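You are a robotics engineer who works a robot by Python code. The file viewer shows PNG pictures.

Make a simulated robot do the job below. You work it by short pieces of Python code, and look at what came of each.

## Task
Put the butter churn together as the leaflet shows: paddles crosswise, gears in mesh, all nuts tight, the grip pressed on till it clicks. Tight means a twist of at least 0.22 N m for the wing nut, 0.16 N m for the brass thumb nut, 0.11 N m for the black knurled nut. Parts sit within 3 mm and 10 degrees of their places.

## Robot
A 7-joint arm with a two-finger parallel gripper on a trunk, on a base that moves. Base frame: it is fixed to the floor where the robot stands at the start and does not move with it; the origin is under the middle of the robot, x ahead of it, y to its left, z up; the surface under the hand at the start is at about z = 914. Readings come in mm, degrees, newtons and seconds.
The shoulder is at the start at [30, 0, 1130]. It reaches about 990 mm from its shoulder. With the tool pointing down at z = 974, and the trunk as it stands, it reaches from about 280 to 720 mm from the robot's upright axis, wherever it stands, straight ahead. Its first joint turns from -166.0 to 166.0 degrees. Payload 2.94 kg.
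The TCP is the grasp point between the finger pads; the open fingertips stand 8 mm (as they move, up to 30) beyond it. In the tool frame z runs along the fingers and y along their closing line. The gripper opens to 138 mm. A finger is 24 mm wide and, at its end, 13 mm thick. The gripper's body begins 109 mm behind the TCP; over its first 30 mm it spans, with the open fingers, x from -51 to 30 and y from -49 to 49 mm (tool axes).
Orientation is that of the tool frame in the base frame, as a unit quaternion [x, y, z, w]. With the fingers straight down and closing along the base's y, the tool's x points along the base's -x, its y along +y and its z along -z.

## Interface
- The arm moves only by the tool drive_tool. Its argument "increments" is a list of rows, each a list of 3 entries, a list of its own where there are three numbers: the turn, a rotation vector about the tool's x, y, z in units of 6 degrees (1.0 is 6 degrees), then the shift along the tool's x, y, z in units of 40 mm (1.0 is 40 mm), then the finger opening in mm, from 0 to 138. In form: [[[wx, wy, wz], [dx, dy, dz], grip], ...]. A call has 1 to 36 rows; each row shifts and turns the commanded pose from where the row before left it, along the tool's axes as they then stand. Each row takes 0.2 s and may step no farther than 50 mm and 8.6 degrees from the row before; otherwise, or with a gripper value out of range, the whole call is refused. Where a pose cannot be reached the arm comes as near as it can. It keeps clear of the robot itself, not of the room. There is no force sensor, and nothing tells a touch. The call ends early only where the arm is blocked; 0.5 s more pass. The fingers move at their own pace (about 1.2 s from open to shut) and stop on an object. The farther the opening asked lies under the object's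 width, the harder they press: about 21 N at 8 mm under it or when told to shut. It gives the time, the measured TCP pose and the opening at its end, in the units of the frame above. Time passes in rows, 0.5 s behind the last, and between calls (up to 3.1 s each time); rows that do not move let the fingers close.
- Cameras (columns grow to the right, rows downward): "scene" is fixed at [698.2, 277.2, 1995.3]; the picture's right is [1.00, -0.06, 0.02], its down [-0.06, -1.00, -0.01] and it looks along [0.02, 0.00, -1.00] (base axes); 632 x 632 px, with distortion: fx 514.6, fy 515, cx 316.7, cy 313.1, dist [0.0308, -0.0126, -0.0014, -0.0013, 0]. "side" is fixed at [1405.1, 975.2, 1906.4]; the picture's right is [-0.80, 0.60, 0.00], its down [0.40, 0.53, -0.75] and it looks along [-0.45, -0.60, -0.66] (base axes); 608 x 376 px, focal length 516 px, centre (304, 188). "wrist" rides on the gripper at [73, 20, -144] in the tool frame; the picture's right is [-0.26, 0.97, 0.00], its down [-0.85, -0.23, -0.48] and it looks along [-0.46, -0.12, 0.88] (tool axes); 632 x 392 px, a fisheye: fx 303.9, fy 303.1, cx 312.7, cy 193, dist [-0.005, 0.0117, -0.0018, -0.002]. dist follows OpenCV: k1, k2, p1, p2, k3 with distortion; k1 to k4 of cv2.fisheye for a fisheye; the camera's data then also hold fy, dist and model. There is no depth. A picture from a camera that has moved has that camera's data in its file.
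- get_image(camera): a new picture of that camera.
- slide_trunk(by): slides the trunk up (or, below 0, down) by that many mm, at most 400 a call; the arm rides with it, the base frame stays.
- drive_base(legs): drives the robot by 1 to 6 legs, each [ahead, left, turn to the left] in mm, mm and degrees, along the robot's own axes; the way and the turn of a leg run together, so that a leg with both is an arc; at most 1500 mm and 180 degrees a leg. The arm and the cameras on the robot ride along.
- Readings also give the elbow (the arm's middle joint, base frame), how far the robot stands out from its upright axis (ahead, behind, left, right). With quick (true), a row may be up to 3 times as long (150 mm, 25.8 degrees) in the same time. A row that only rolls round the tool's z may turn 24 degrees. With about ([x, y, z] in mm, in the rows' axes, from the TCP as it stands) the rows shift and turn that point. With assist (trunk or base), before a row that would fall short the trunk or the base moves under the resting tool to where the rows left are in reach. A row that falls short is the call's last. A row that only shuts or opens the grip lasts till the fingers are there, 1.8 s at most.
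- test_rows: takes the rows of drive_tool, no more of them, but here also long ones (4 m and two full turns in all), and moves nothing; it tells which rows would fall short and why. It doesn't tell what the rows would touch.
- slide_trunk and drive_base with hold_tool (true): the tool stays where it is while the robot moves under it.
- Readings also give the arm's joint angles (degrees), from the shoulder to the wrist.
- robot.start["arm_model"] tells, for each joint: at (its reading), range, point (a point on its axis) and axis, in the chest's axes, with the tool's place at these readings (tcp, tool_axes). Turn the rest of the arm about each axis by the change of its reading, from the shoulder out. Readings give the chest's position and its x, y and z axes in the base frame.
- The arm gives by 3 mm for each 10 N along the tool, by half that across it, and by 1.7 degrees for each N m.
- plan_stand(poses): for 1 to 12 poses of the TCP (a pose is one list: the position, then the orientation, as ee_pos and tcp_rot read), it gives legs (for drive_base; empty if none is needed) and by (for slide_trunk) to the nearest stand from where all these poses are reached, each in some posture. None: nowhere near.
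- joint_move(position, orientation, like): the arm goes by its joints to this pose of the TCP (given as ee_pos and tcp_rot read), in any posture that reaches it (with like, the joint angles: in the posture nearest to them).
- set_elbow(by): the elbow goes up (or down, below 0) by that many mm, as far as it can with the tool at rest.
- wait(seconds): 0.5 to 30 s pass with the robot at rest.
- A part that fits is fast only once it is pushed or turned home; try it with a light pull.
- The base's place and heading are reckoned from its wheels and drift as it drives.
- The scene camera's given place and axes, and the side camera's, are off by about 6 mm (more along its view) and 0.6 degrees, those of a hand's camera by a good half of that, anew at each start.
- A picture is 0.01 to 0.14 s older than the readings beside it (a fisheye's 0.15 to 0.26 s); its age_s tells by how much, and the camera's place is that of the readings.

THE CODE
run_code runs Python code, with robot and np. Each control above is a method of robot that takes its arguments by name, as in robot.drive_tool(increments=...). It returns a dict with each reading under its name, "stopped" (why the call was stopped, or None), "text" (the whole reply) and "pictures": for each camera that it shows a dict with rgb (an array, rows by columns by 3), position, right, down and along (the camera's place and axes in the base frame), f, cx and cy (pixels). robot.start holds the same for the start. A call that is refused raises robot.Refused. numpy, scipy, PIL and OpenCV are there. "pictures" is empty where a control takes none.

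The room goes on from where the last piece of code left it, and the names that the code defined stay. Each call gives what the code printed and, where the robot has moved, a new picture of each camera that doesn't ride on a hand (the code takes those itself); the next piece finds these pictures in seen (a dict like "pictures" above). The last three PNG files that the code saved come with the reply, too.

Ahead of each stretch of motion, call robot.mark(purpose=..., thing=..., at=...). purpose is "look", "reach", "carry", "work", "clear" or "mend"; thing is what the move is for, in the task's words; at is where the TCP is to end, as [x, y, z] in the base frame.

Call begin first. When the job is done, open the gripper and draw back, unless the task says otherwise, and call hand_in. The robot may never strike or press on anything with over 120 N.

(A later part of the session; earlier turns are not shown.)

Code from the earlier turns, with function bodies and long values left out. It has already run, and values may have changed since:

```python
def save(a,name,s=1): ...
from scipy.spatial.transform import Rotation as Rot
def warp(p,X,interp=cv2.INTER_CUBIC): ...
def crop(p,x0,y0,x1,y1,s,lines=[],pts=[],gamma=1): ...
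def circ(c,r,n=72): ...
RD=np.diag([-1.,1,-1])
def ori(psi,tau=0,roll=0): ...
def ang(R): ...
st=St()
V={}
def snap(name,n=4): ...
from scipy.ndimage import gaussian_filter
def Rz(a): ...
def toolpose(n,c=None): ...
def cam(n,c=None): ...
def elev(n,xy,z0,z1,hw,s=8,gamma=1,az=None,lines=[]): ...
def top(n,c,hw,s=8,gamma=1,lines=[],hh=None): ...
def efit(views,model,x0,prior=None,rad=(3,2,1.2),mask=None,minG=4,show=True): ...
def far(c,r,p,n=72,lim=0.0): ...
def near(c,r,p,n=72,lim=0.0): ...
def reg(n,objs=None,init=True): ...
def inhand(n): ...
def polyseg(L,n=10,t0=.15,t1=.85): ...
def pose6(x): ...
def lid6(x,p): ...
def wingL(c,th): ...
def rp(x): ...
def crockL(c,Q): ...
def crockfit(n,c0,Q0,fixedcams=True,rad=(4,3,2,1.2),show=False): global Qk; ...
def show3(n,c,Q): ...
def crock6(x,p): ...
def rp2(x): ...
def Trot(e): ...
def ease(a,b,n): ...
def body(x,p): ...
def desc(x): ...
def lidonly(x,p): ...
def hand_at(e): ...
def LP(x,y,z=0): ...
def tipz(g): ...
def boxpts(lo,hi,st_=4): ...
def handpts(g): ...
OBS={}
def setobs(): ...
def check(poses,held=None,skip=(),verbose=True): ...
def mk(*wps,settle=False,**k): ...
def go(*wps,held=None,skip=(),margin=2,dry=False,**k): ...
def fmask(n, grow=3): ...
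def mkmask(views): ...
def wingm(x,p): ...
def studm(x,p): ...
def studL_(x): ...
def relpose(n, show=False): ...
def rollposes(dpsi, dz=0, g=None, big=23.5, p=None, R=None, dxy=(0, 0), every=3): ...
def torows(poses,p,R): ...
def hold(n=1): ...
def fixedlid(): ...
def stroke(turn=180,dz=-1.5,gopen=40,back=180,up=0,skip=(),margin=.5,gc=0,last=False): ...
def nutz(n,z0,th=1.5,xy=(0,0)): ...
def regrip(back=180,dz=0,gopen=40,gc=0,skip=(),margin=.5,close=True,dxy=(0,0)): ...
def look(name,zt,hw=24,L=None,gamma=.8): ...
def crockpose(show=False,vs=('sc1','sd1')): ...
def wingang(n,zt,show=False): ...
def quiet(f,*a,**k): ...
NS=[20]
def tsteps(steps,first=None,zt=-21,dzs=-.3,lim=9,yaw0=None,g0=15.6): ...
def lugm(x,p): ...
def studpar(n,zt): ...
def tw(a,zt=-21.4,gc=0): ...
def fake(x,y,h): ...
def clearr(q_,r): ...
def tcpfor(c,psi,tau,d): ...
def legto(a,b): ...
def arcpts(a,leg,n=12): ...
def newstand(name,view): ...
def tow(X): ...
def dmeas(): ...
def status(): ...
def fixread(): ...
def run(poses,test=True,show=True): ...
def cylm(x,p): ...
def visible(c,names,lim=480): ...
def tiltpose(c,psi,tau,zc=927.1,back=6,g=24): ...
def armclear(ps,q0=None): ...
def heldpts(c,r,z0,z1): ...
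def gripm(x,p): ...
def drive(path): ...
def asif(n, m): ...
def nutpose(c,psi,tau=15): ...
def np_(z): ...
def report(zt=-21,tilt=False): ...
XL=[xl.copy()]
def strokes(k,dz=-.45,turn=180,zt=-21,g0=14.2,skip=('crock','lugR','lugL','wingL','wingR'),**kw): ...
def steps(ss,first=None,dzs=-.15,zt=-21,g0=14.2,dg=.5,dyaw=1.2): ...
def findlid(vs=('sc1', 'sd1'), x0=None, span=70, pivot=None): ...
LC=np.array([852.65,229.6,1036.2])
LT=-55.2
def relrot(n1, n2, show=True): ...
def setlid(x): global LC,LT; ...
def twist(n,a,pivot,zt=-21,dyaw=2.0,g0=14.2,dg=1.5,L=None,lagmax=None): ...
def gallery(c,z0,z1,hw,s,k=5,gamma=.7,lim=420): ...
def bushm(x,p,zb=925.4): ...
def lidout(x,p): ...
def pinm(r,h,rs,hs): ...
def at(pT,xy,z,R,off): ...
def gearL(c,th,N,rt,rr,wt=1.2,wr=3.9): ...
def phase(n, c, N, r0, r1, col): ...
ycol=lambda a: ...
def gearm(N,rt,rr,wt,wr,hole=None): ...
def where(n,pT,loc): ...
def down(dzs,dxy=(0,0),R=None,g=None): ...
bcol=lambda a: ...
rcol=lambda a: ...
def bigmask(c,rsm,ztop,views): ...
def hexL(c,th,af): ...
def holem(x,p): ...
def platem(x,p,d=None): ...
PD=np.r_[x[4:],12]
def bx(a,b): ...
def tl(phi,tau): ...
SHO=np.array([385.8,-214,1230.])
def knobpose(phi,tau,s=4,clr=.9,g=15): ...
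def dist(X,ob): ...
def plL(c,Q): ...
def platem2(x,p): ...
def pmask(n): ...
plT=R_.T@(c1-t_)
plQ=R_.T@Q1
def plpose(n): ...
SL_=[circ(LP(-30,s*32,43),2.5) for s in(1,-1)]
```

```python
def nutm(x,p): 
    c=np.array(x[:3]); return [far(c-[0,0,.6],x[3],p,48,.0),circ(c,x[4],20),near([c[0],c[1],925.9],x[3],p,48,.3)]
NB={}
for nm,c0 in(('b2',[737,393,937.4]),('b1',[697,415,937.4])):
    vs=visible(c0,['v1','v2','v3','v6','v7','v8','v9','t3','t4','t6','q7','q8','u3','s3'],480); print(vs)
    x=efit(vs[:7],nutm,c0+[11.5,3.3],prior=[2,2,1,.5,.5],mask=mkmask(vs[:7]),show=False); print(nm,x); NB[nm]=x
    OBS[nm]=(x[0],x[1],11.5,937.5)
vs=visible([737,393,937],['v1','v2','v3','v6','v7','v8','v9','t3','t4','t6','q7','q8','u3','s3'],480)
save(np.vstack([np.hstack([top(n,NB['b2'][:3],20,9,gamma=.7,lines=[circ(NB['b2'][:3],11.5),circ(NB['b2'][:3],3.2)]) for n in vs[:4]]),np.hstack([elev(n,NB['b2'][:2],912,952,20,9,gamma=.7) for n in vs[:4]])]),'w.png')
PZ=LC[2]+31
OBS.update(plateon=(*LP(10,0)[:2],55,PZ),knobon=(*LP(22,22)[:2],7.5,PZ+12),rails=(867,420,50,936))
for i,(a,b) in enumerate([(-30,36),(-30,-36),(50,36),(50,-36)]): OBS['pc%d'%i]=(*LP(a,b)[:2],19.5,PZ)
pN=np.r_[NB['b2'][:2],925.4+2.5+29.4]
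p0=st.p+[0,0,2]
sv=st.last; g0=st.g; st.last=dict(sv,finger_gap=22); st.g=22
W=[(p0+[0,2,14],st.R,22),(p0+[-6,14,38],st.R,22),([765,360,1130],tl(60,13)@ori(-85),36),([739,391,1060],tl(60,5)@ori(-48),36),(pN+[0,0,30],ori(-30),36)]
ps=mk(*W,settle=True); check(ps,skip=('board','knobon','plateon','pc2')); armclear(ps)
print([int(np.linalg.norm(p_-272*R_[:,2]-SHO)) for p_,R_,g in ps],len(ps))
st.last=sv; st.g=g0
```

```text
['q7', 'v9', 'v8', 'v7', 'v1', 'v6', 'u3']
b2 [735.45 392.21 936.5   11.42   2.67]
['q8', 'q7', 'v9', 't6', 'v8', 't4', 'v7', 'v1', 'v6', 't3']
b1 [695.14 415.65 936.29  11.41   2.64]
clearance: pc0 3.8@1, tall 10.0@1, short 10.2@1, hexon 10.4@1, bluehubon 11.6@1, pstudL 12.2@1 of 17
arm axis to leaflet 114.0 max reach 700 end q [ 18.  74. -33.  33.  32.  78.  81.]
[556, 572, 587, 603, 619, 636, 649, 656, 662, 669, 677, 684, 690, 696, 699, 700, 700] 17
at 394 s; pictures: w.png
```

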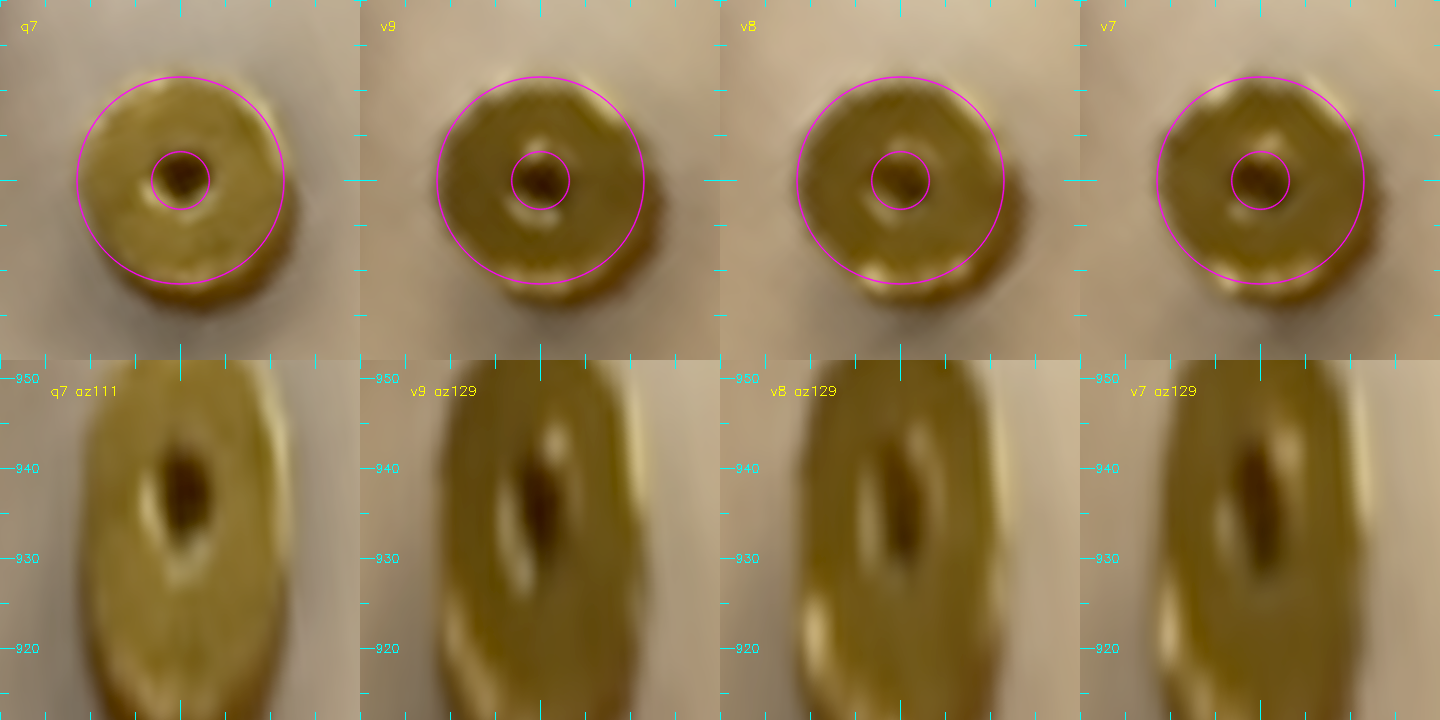

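```python
robot.mark(purpose='clear',thing='cover plate',at=(p0+[-6,14,38]).round(1).tolist())
run([(p0,st.R,0),(p0,st.R,22)],test=False)
robot.mark(purpose='reach',thing='brass thumb nut',at=pN.round(1).tolist())
go(*W,settle=True,skip=('board','knobon','plateon','pc2'))
snap('x1'); reg('x1',['board']); fixedlid()
x=efit(['x1'],nutm,NB['b2'],prior=[2,2,.5,.2,.5],mask=mkmask(['x1'])); print(x)
save(np.hstack([top('x1',x[:3],25,14,gamma=.7,lines=[circ(x[:3],11.5),circ(x[:3],3.2)]),crop(cam('sd1'),290,160,360,230,10,gamma=.8)]),'w.png')
save(crop(cam('x1'),0,0,632,392,2,gamma=.8),'w2.png')
```

```text
t 394.4 cmd [ 810.94  275.89 1099.05] [-120.78  -24.29    0.72] | meas-cmd [ 1.2  -0.28 -0.15] [ 0.28  0.19 -0.24] gap 22.0 q [8.6, 42.1, -46.9, 90.0, 53.3, 44.0, 132.3] up 3.0
clearance: pc0 6.0@1, tall 11.0@1, hexon 11.7@1, short 12.5@1, bluehubon 14.0@1, pstudL 14.3@1 of 16
t 398.0 cmd [735.45 392.21 987.3 ] [-30.  -0.   0.] | meas-cmd [ 0.95 -1.1  -0.3 ] [-0.05  0.25 -0.31] gap 36.0 q [18.8, 74.1, -32.2, 32.3, 31.7, 78.5, 81.6] up 3.0
x1 cam in cmd tool [  78.41   21.11 -144.8 ]
x1 {'sc': 67, 'a1': 19, 'a2': 6, 'a3': 40} x1 true-cmd [ 1.57 -0.98 -0.42] [-0.17  0.16 -0.37]
scene noise 1.1206990951643137
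side noise 1.0830548598285457
  v0 c0 n21 med 0.03 mad 0.24;  v0 c1 n15 med 0.11 mad 0.40;  v0 c2 n17 med 0.01 mad 0.14;
fit [736.7  391.23 936.59  11.76   2.73] +- [0.07 0.07 0.34 0.07 0.1 ]
[736.7  391.23 936.59  11.76   2.73]
at 398 s; pictures: scene, side, w.png, w2.png
```

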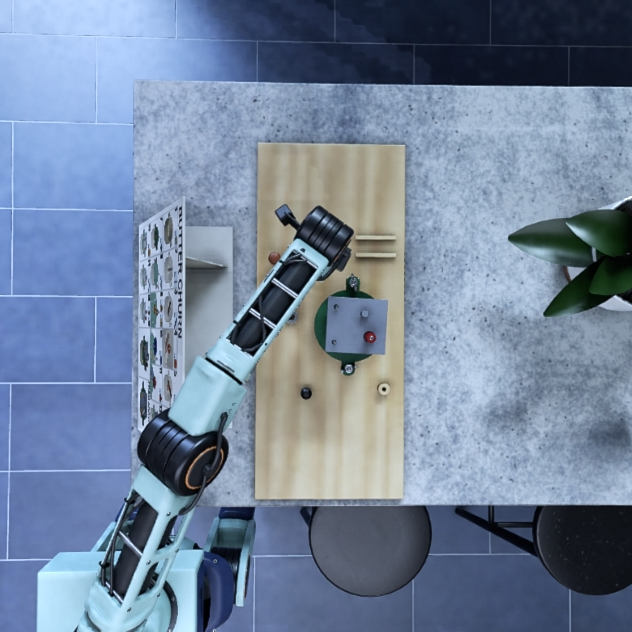

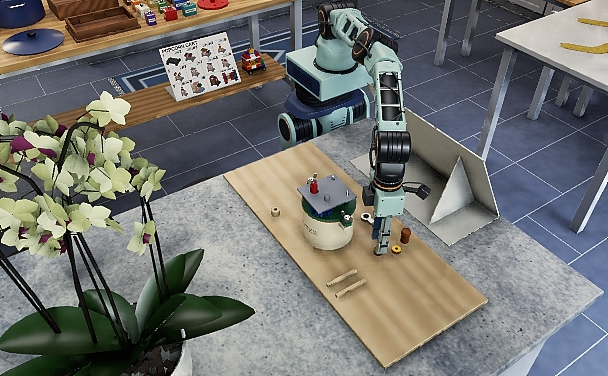

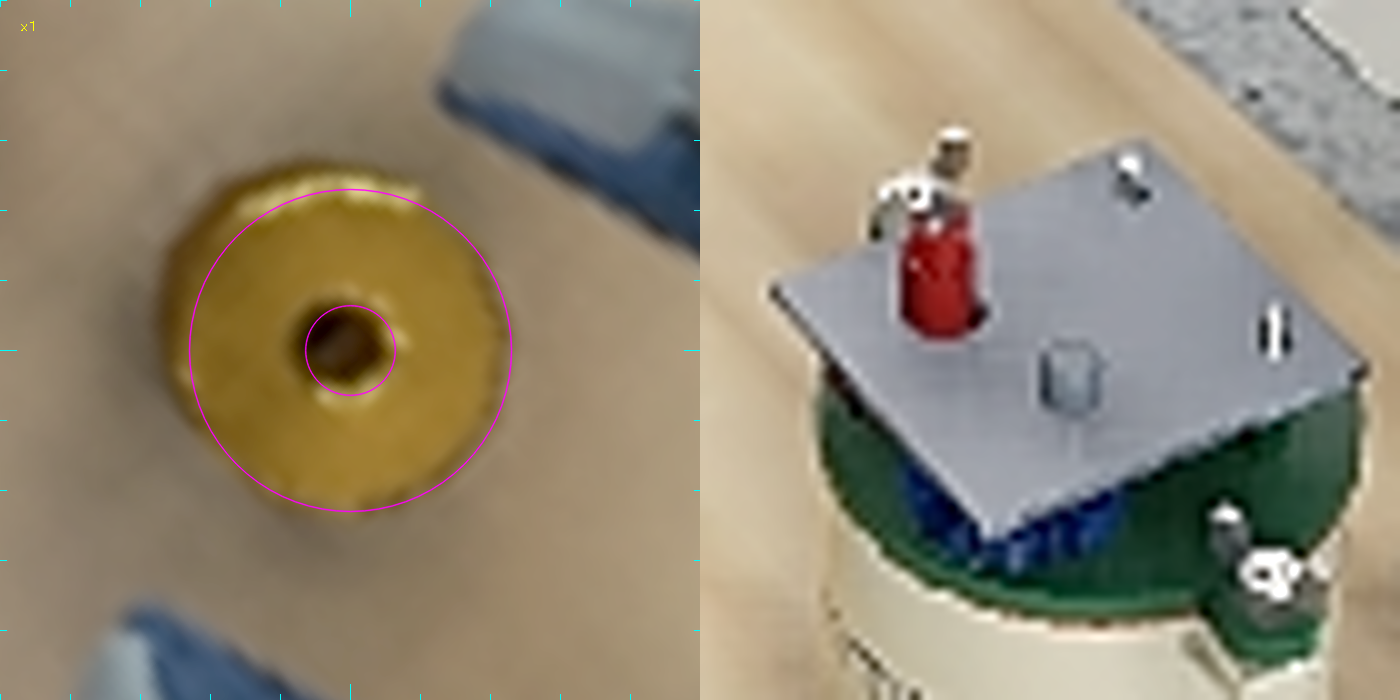

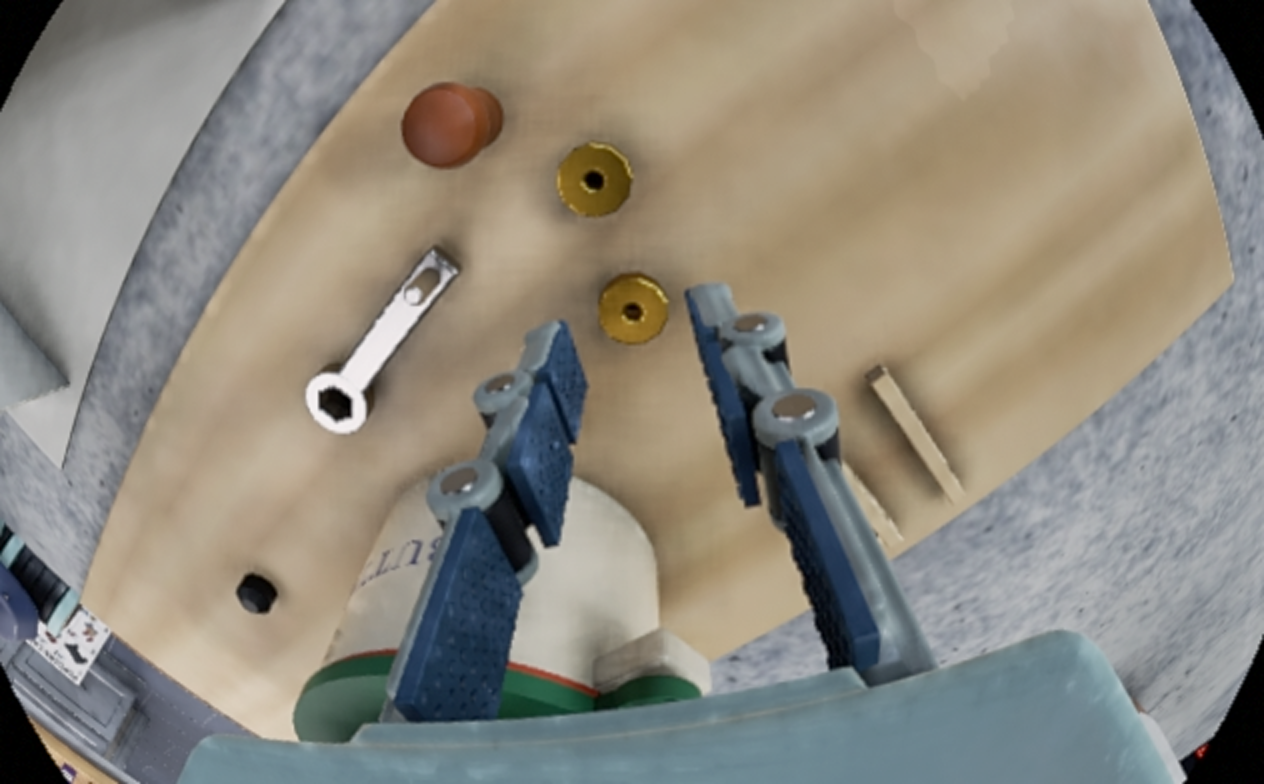

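```python
def nutm2(x,p): 
    c=np.array(x[:3]); return [far(c-[0,0,.8],x[3],p,48,.0),circ(c-[0,0,.5],x[4],20)]
for nm in('b2','b1'):
    vs=['x1','x1','v9','v8','q7','v1']
    x=efit(vs,nutm2,NB[nm]+[0,0,1,0,.3],prior=[2,2,3,.5,.5],mask=mkmask(vs),show=False); print(nm,x); NB[nm]=x
vs=[n for n in ['p1','p2','p3','p4','p5','p6','p7','p8','p9','p10']]
save(np.vstack([np.hstack([crop(V[n],240,110,400,250,2,gamma=.7) for n in vs[:5]]),np.hstack([crop(V[n],240,110,400,250,2,gamma=.7) for n in vs[5:]])]),'w.png')
save(np.hstack([top('x1',NB[k][:3],18,14,gamma=.7,lines=[circ(NB[k][:3],11.5),circ(NB[k][:3],3.2)]) for k in('b2','b1')]),'w2.png')
```

```text
b2 [736.02 391.82 937.64  11.86   3.07]
b1 [696.05 414.87 937.8   11.83   3.06]
at 398 s; pictures: w.png, w2.png
```

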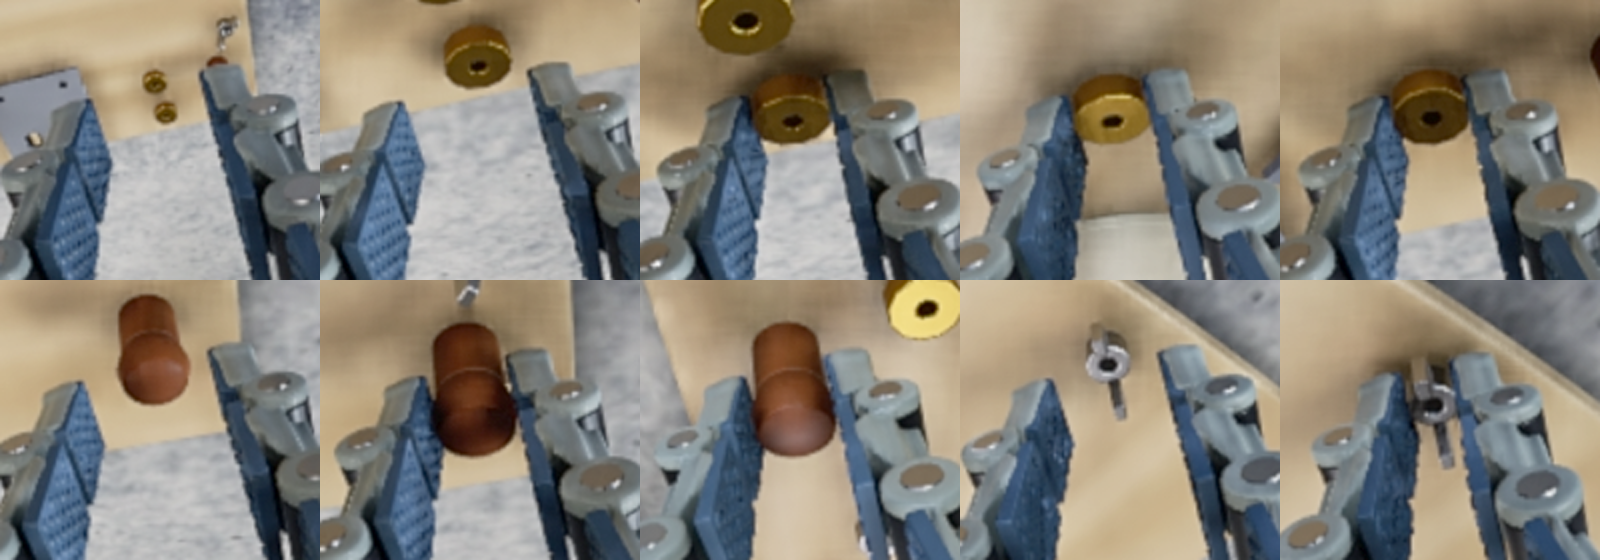

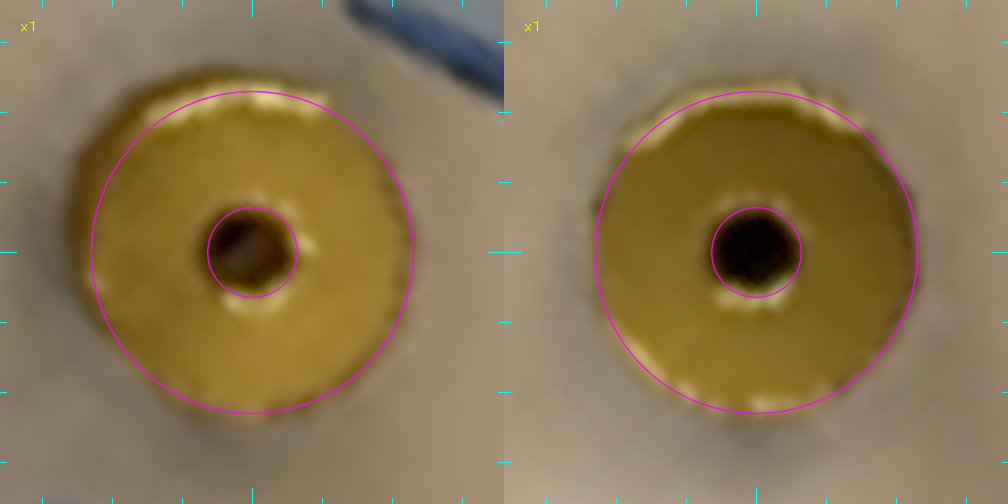

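```python
off=np.array([1.4,-1.0,1.2]); pN=np.r_[NB['b2'][:2],957.3]; pc=pN-off; R_=st.R.copy()
ps=[(pc+[0,0,22],R_,36),(pc+[0,0,11],R_,36),(pc+[0,0,3],R_,36),(pc,R_,36),(pc,R_,36),(pc,R_,0),(pc,R_,0)]
check(ps,skip=('b2',)); run(ps)
snap('x2'); reg('x2',['board']); t_,R_=toolpose('x2')
x=efit(['x2'],nutm2,NB['b2'],prior=[2,2,.1,.1,.2],mask=mkmask(['x2'])); print(x,t_)
nT=R_.T@(np.r_[x[:2],925.5]-t_); print(nT)
save(top('x2',x[:3],25,14,gamma=.7,lines=[circ(x[:3],11.5),circ(x[:3],3.2)]),'w.png')
```

```text
clearance: board 0.7@4, pc0 9.7@4, wingL 16.6@4, b1 22.1@5, crankpin 23.4@2, postL 25.9@4 of 7
t 400.0 cmd [734.62 392.82 956.1 ] [-30.  -0.   0.] | meas-cmd [ 0.97 -0.4  -1.3 ] [0.03 0.11 0.16] gap 23.9 q [18.6, 76.1, -31.6, 33.4, 31.8, 75.3, 81.0] up 3.0
x2 cam in cmd tool [  78.6    21.69 -143.7 ]
x2 {'sc': 38, 'a1': 12, 'a2': 5, 'a3': 25} x2 true-cmd [ 1.47 -0.79 -0.64] [-0.01  0.05  0.05]
  v0 c0 n13 med -0.28 mad 0.35;  v0 c1 n21 med 0.07 mad 0.22;
fit [735.73 392.2  937.63  11.65   3.36] +- [0.07 0.07 0.08 0.06 0.05]
[735.73 392.2  937.63  11.65   3.36] [736.09 392.03 955.46]
[ 0.38 -0.01 29.96]
at 400 s; pictures: scene, side, w.png
```

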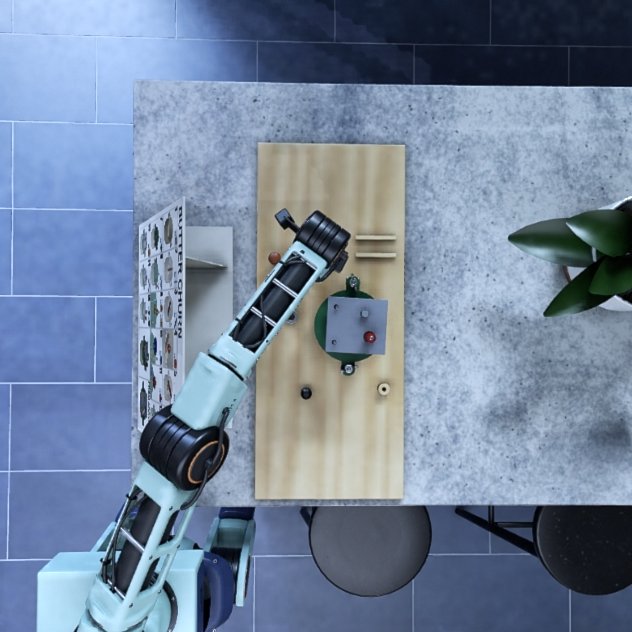

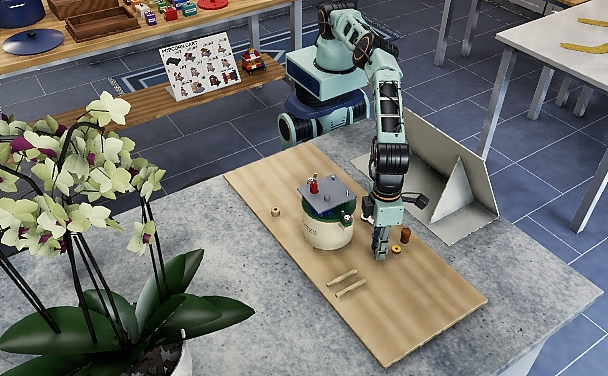

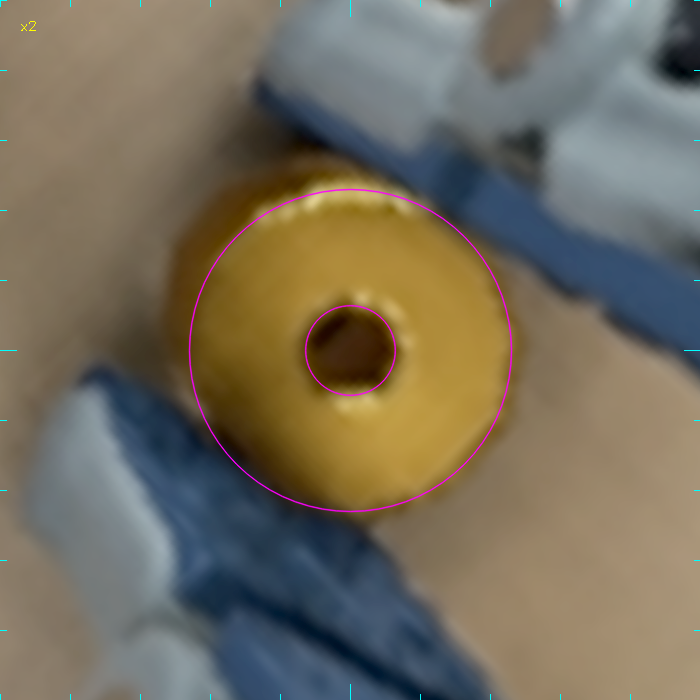

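```python
OBS.pop('b2',None); OBS['b1']=(*NB['b1'][:2],12,937.7)
nT=np.array([.35,0,30.]); HN=np.vstack([circ([0,0,z],12,16) for z in(18,30)])
SRp=LP(-30,-32); RN=ori(70); off=np.array([.4,-1.2,0]); pH=at(nT,SRp,1083.5,RN,off)
robot.mark(purpose='carry',thing='brass thumb nut',at=np.r_[SRp[:2],PZ+34].round(1).tolist())
W=[(st.p+[0,-2,30],ori(-28),0),([735,380,1050],ori(-12),0),([738,350,1112],ori(8),0),([746,305,1130],ori(30),0),(pH+[-2,10,12],ori(64),0),(pH,RN,0,12)]
ps=mk(*W,settle=True); print([int(np.linalg.norm(p_-272*R_[:,2]-SHO)) for p_,R_,g in ps]); armclear(ps)
go(*W,settle=True,held=HN,skip=('board',))
snap('x3'); reg('x3',['board']); t_,R_=toolpose('x3')
def platem3(x,p): return platem(x,p)[:4]
def topm(x,p):
    # lid rim, lugs and the plate's outline, all tied to the lid's pose
    o=lid6(x,p); c,Q=pose6(x); keep=[]
    for i in (0,4,5,6,7):
        L,s=o[i]; d=L-p['position']; Y=(p['position']+d*((c[2]+31-p['position'][2])/d[:,2])[:,None]-c)@Q
        keep.append((L,s&~((Y[:,0]>PD[0]-3)&(Y[:,0]<PD[1]+3)&(np.abs(Y[:,1])<53))))
    return keep
xl=efit(['x3'],topm,XL[0],prior=[2,2,.2,1,.05,.05],mask=mkmask(['x3'])); xp=efit(['x3'],platem3,np.r_[LC[:2],PZ,LT,0,0],prior=[2,2,.5,1,1,.3],mask=mkmask(['x3']))
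print('nut',t_+R_@nT,'stud',SRp)
save(crop(cam('x3'),130,20,500,330,4,gamma=.8,lines=[circ(LP(-30,s*32,42.5),2.5) for s in(1,-1)]+[circ(t_+R_@(nT-[0,0,12]),3.2)]+plL(*pose6(xp))),'w.png')
```

```text
[698, 696, 695, 690, 686, 681, 671, 661, 652, 641, 631, 621, 611, 603, 600, 600, 600]
arm axis to leaflet 113.0 max reach 698 end q [ 25.  39. -19.  76.  13.  67. -28.]
clearance: pstudR 8.3@15, pc0 10.4@1, pstudL 15.7@8, plateon 16.0@16, pc1 16.0@16, postR 20.3@16 of 17
t 403.5 cmd [ 756.54  231.42 1113.5 ] [70. -0.  0.] | meas-cmd [ 0.15  0.72 -0.6 ] [-0.09 -0.07  0.03] gap 23.9 q [23.9, 38.7, -20.8, 76.7, 13.8, 67.1, -28.8] up 3.0
x3 cam in cmd tool [  70.3    27.02 -144.8 ]
x3 {'sc': 221, 'a1': 131, 'a2': 112, 'a3': 72} x3 true-cmd [ 0.34 -0.37  0.06] [-0.04 -0.08 -0.79]
  v0 c0 n3 med -0.30 mad 0.30;  v0 c1 n4 med 0.08 mad 0.37;  v0 c2 n11 med 0.16 mad 0.16;  v0 c3 n35 med -0.04 mad 0.17;  v0 c4 n11 med 0.36 mad 0.36;
fit [ 790.62  258.66 1036.57   -6.39    0.01   -0.  ] +- [0.06 0.05 0.14 0.08 0.04 0.04]
  v0 c0 n23 med 0.05 mad 0.15;  v0 c1 n6 med -0.03 mad 0.13;  v0 c2 n11 med 0.07 mad 0.19;  v0 c3 n3 med -0.07 mad 0.56;
fit [ 788.84  258.84 1068.32   -6.61    0.56    0.59] +- [0.17 0.1  0.29 0.11 0.29 0.16]
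nut [ 756.8   230.71 1083.56] stud [ 756.82  229.89 1036.5 ]
at 404 s; pictures: scene, side, w.png
```

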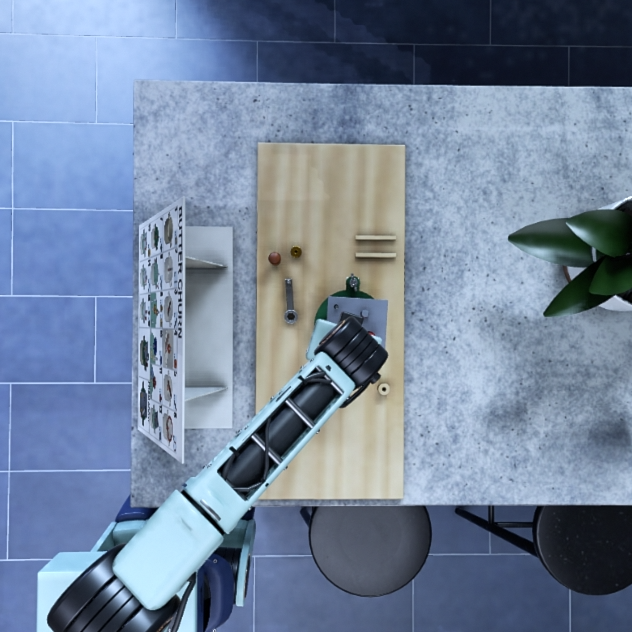

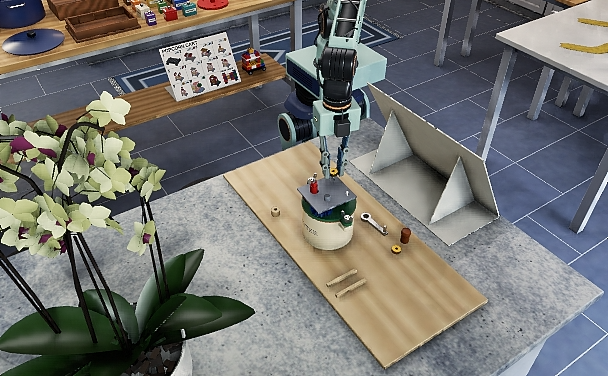

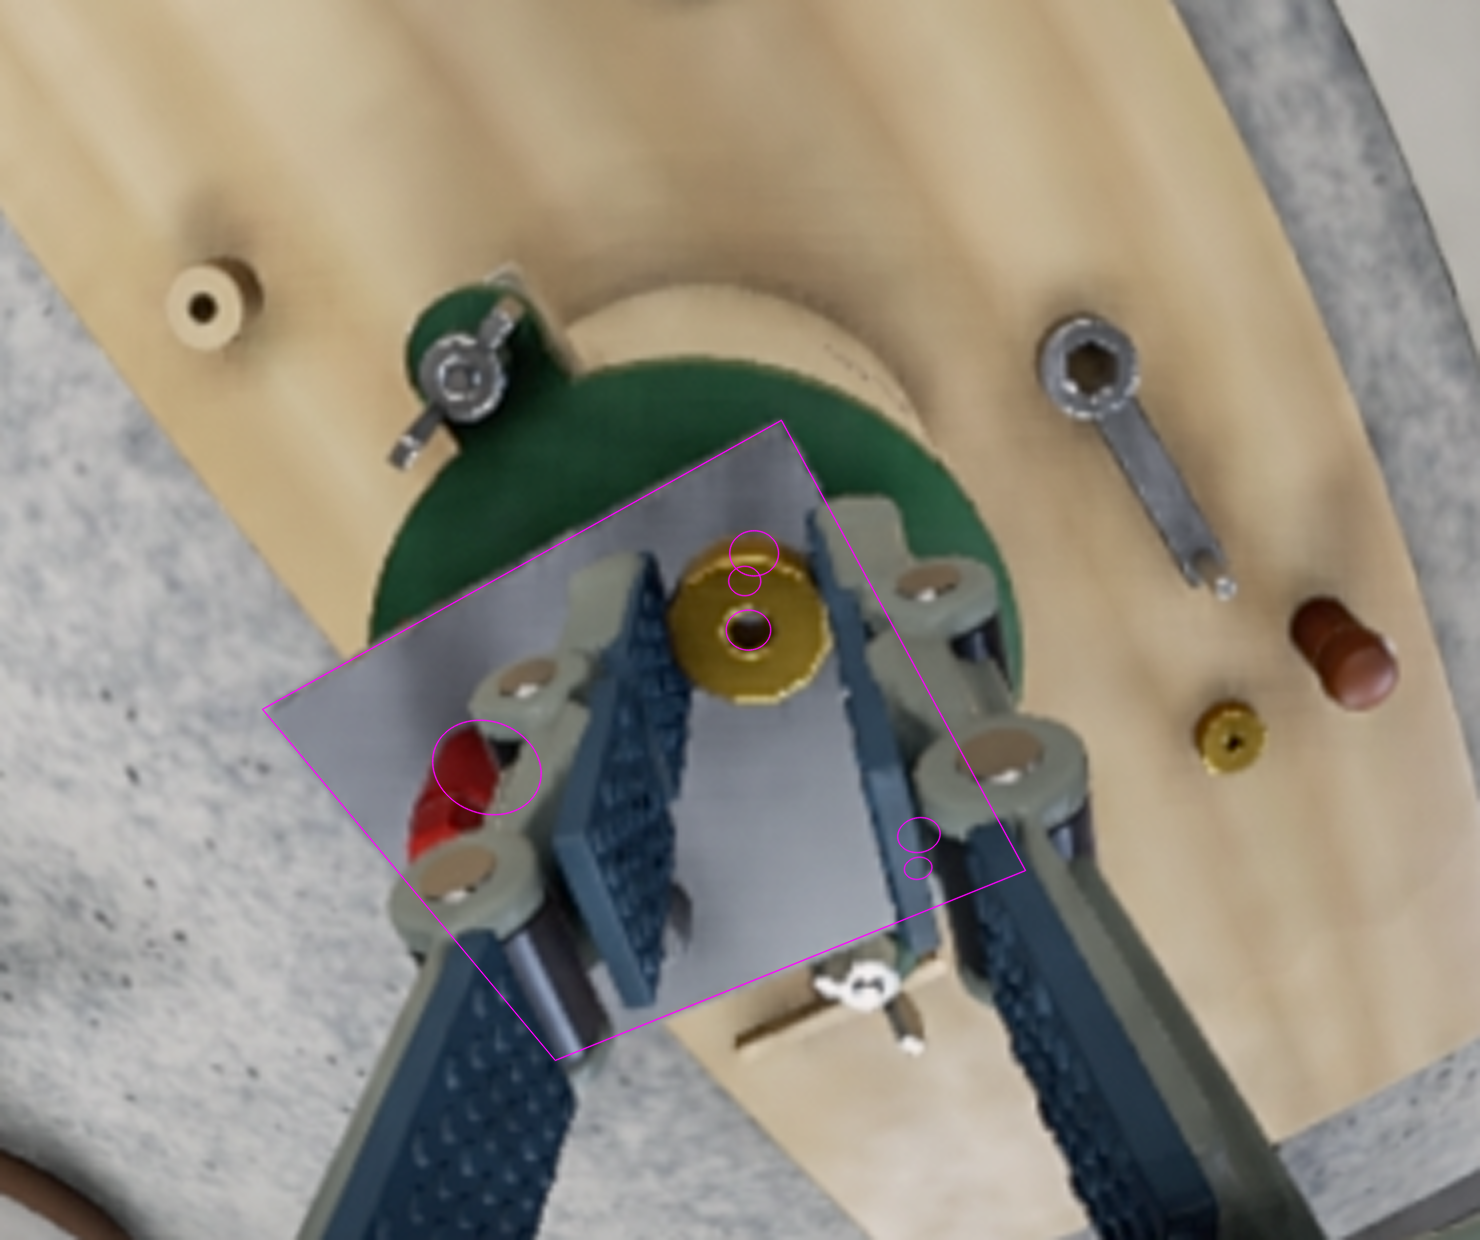

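```python
down([2,4.5,7,9],dxy=(.3,-.6))
def nutat(n,pT=None):
    snap(n); reg(n,['board']); t_,R_=toolpose(n); pT=nT if pT is None else pT
    xl=efit([n],topm,XL[0],prior=[2,2,.2,1,.05,.05],mask=mkmask([n]),show=False)
    ph=inhand(n); xh=efit([ph],nutm2,np.r_[RD@pT+[0,0,12.1],11.7,3.3],prior=[1,1,.05,.1,.2],mask=lambda vi,uv:mkmask([n])(0,uv),show=False)
    print('lid',xl[:4],'nut base (rigid)',t_+R_@pT,'in hand',xh); return xl
xl=nutat('x4')
save(crop(cam('x4'),260,120,380,220,8,gamma=.8),'w.png')
```

```text
t 404.7 cmd [ 756.84  230.82 1104.5 ] [70. -0.  0.] | meas-cmd [ 0.16 -0.28 -0.9 ] [-0.23  0.12 -0.13] gap 23.9 q [24.1, 39.3, -20.6, 77.3, 14.0, 66.0, -28.9] up 3.0
x4 cam in cmd tool [  70.71   27.84 -144.7 ]
x4 {'sc': 216, 'a1': 131, 'a2': 111, 'a3': 72} x4 true-cmd [ 0.42 -0.42  0.04] [-0.12 -0.08 -0.2 ]
lid [ 790.55  258.63 1036.59   -6.4 ] nut base (rigid) [ 757.18  230.   1074.54] in hand [  0.29   0.19 -17.9   11.78   3.23]
at 405 s; pictures: scene, side, w.png
```

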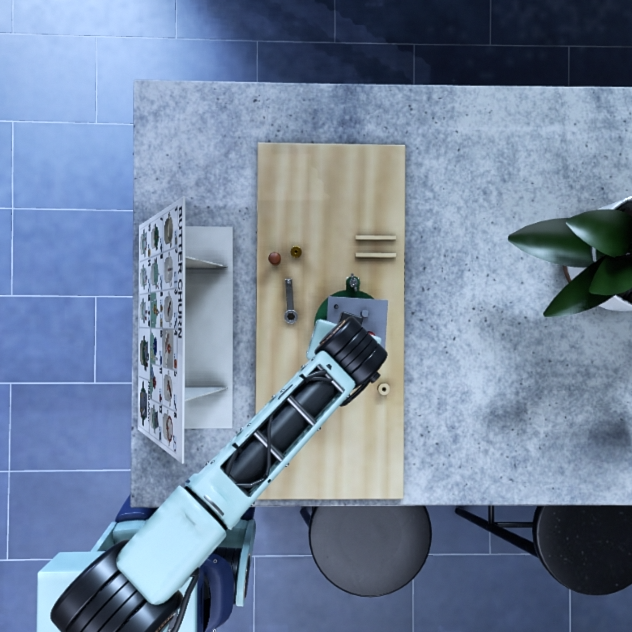

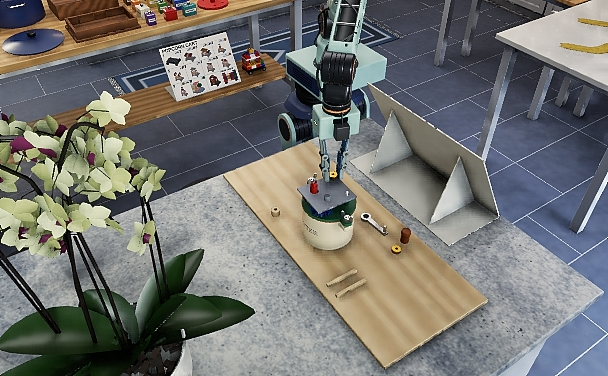

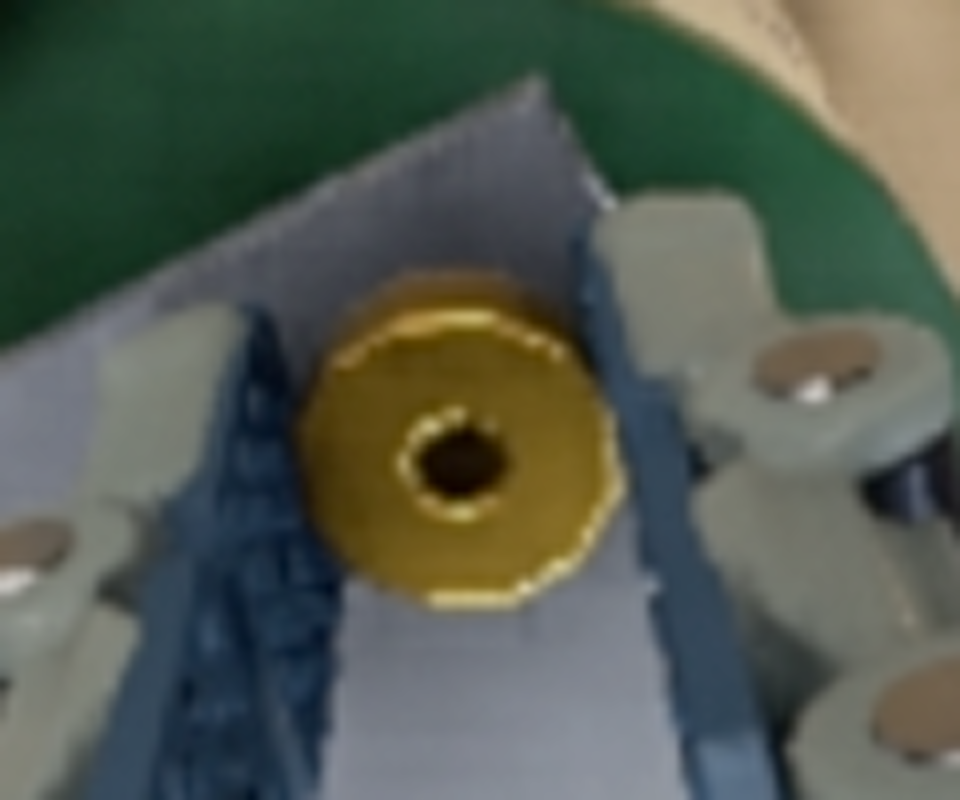

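```python
def nutin(n,z=-17.9):
    ph=inhand(n); return efit([ph],nutm2,[0,0,z,11.7,3.3],prior=[1,1,.05,.1,.2],mask=lambda vi,uv:mkmask([n])(0,uv),show=False)
for n in('x2','x3','x4'): print(nutin(n))
down([2,3.5,4.5])
xl=nutat('x5')
save(np.hstack([top(inhand(n),[0,0,-17.9],17,11,gamma=.8,lines=[circ([0,0,-17.9],11.8),circ([0,0,-17.9],3.2)]) for n in('x2','x3','x4','x5')]),'w.png')
```

```text
[ -0.27   0.   -17.9   11.52   3.4 ]
[ -0.54   0.16 -17.9   11.59   3.72]
[  0.33   0.21 -17.9   11.82   3.23]
t 405.6 cmd [ 756.84  230.82 1100.  ] [70. -0.  0.] | meas-cmd [-0.24 -1.58  1.4 ] [-0.07  0.09 -0.13] gap 23.9 q [24.1, 39.4, -20.5, 77.4, 14.1, 65.8, -29.0] up 3.0
x5 cam in cmd tool [  70.11   27.95 -147.  ]
x5 {'sc': 214, 'a1': 130, 'a2': 109, 'a3': 71} x5 true-cmd [ 0.02 -0.49  2.2 ] [-0.11 -0.01 -0.21]
lid [ 790.49  258.65 1036.39   -6.24] nut base (rigid) [ 756.74  229.95 1072.2 ] in hand [  0.59   0.38 -17.9   11.84   3.29]
at 406 s; pictures: scene, side, w.png
```

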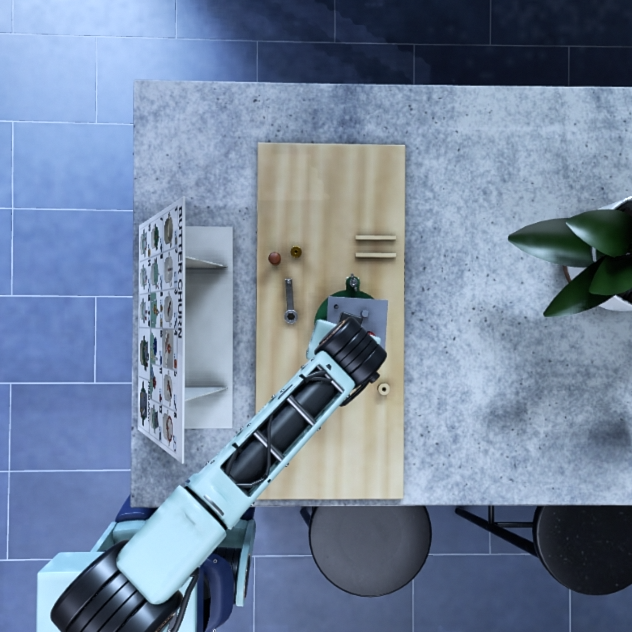

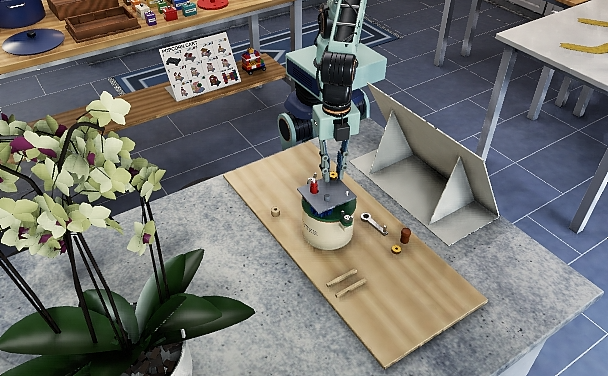

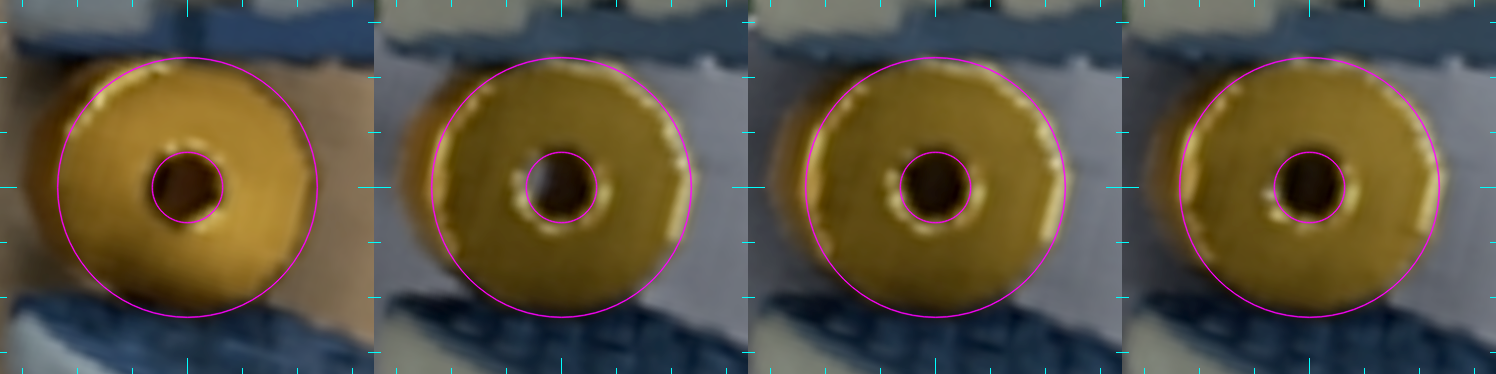

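```python
robot.mark(purpose='work',thing='brass thumb nut',at=st.p.round(1).tolist())
b=rollposes(-185,0,0); check(b,skip=('board','pstudR','postR','plateon','pc1')); run(b+[b[-1]])
xl=nutat('x6'); quiet(fixedlid)
save(np.hstack([top(inhand(n),[0,0,-17.9],22,14,gamma=.8,lines=[circ([0,0,-17.9],11.8),circ([0,0,-17.9],3.2)]) for n in('x5','x6')]),'w.png')
```

```text
clearance: redon 14.0@6, wingR 17.5@1, hexon 19.1@8, sleeve 19.3@8, pc0 20.1@3, tall 23.4@8 of 8
t 407.7 cmd [ 756.84  230.82 1100.  ] [-115.   -0.    0.] | meas-cmd [ 1.06 -0.68  1.3 ] [0.   0.   0.16] gap 23.4 q [4.0, 51.4, -58.8, 77.6, 43.9, 74.9, 138.0] up 3.0
x6 cam in cmd tool [  74.17   11.93 -144.4 ]
x6 {'sc': 147, 'a1': 109, 'a2': 54, 'a3': 34} x6 true-cmd [ 0.4  -1.33  1.18] [0.   0.01 0.62]
lid [ 790.81  259.45 1036.56   -6.4 ] nut base (rigid) [ 757.38  229.81 1071.18] in hand [  0.35  -0.06 -17.9   11.55   3.7 ]
at 408 s; pictures: scene, side, w.png
```

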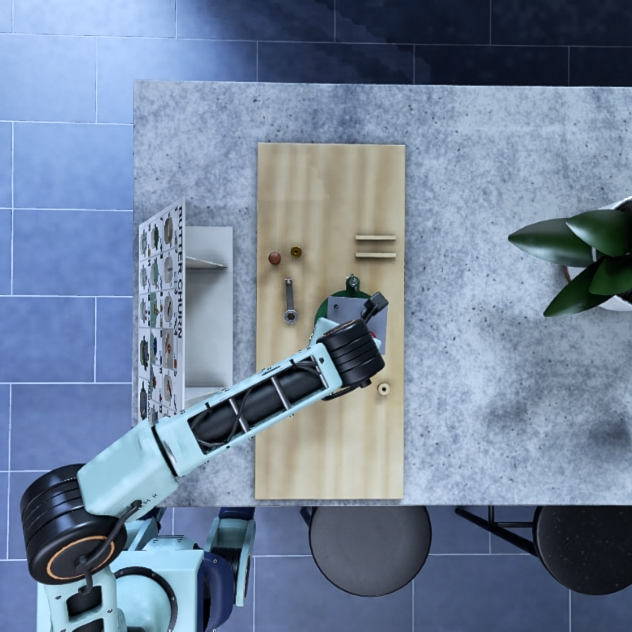

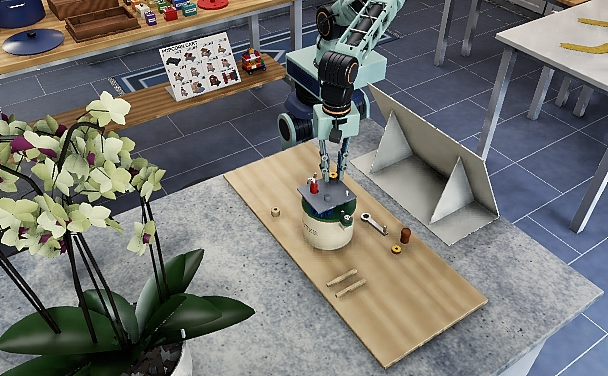

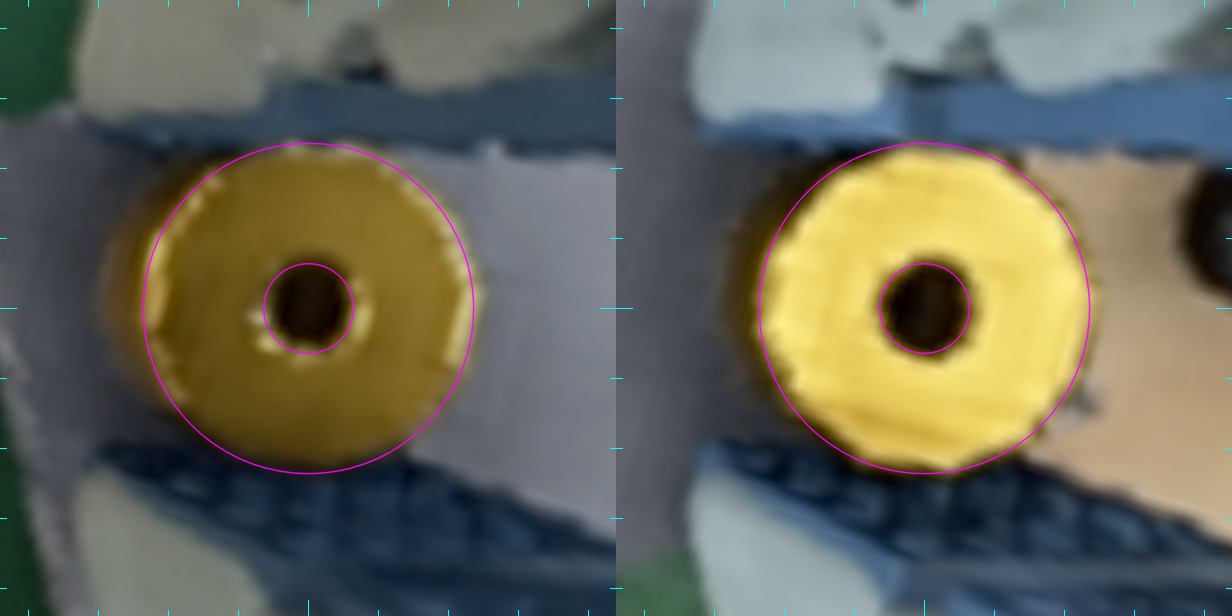

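```python
print(st.last.get('elbow'), [k for k in st.last if k not in('text','pictures')])
SKN=('board','pstudR','postR','pstudL','postL','plateon','pc0','pc1','pc2','pc3')
def nutphase(n,z=-17.9,c=(0,0)):
    # direction of a flat's normal in the hand's frame (0 or 30 = flats on the pads, 15 = corners)
    ph=inhand(n); mk_=mkmask([n])
    def m(x,p):
        L=np.array([np.r_[x[:2],z-.8]+Rz(x[2]+15+30*k)@[x[3]/np.cos(np.radians(15)),0,0] for k in range(-3,4)]); return polyseg(L,7,.05,.95)
    best=None
    x0=efit([ph],nutm2,[c[0],c[1],z,11.7,3.3],prior=[1,1,.05,.1,.2],mask=lambda vi,uv:mk_(0,uv),show=False)
    t=np.radians(np.arange(-75,46,1.)); r=np.arange(10,13.5,.05); im=warp(ph,np.r_[x0[:2],z-.8]+np.stack([r[None]*np.cos(t)[:,None],r[None]*np.sin(t)[:,None],0*r[None]*t[:,None]],-1)).astype(float)
    yb=gaussian_filter((im[...,0]+im[...,1])/2-im[...,2],(1,3)); g_=-np.gradient(yb,axis=1); w_=np.maximum(g_,0)**3; e=(w_*r).sum(1)/w_.sum(1)
    A=np.c_[np.ones_like(t),np.cos(t),np.sin(t),np.cos(12*t),np.sin(12*t)]; k=np.linalg.lstsq(A,e,rcond=None)[0]
    return x0[:2],round((np.degrees(np.arctan2(k[4],k[3]))/12+15+15)%30-15,1),round(np.hypot(k[3],k[4]),2)
for n in('x2','x4','x5','x6'): print(n,nutphase(n))
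def spin(back,fwd,gl,gopen=32,dz=0,skip=SKN,dzf=0):
    a=quiet(regrip,back=back,gopen=gopen,gc=gl,skip=skip,dz=dz); b=rollposes(-fwd,dzf,gl,p=a[-1][0],R=a[-1][1],every=9); run(a+b+[b[-1]],show=False); return rep()
def rep(z=-17.9):
    NS[0]+=1; n='n%d'%NS[0]; quiet(snap,n); quiet(reg,n,['board']); t_,R_=toolpose(n); quiet(fixedlid); a,b=dmeas(); r=st.last
    xl=efit([n],topm,XL[0],prior=[2,2,.2,1,.05,.05],mask=mkmask([n]),show=False)
    print(n,'psi %.0f'%ang(st.R)[0],'gap',r['finger_gap'],'tcp',t_,'lid',xl[[0,1,3]],'nut',nutphase(n,z),'lag',b,'q',r['joint angles'])
    return top(inhand(n),[0,0,z],22,12,gamma=.8,lines=[circ([0,0,z],11.8)])
im=spin(300,285,22.0); save(im,'w.png')
```

```text
[443.8, 76.4, 1441.2] ['stopped', 'clock', 'ee_pos', 'tcp_rot', 'finger_gap', 'joint angles', 'elbow', "joints allow a turn about the tool's z of", 'trunk travel left (down, up)', 'robot x, y, heading', 'stands out', 'chest position', 'chest axes', '_w']
x2 (array([-0.27,  0.  ]), np.float64(-11.1), np.float64(0.16))
x4 (array([0.33, 0.21]), np.float64(-11.9), np.float64(0.09))
x5 (array([0.59, 0.39]), np.float64(-11.7), np.float64(0.08))
x6 (array([ 0.37, -0.07]), np.float64(-11.4), np.float64(0.14))
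n56 psi -100 gap 23.4 tcp [ 757.5   229.28 1099.27] lid [790.83 259.28  -6.4 ] nut (array([ 0.18, -0.25]), np.float64(7.8), np.float64(0.06)) lag [-0.16  0.01 -0.55] q [4.8, 50.2, -56.4, 78.0, 41.8, 73.6, 124.6]
at 415 s; pictures: scene, side, w.png
```

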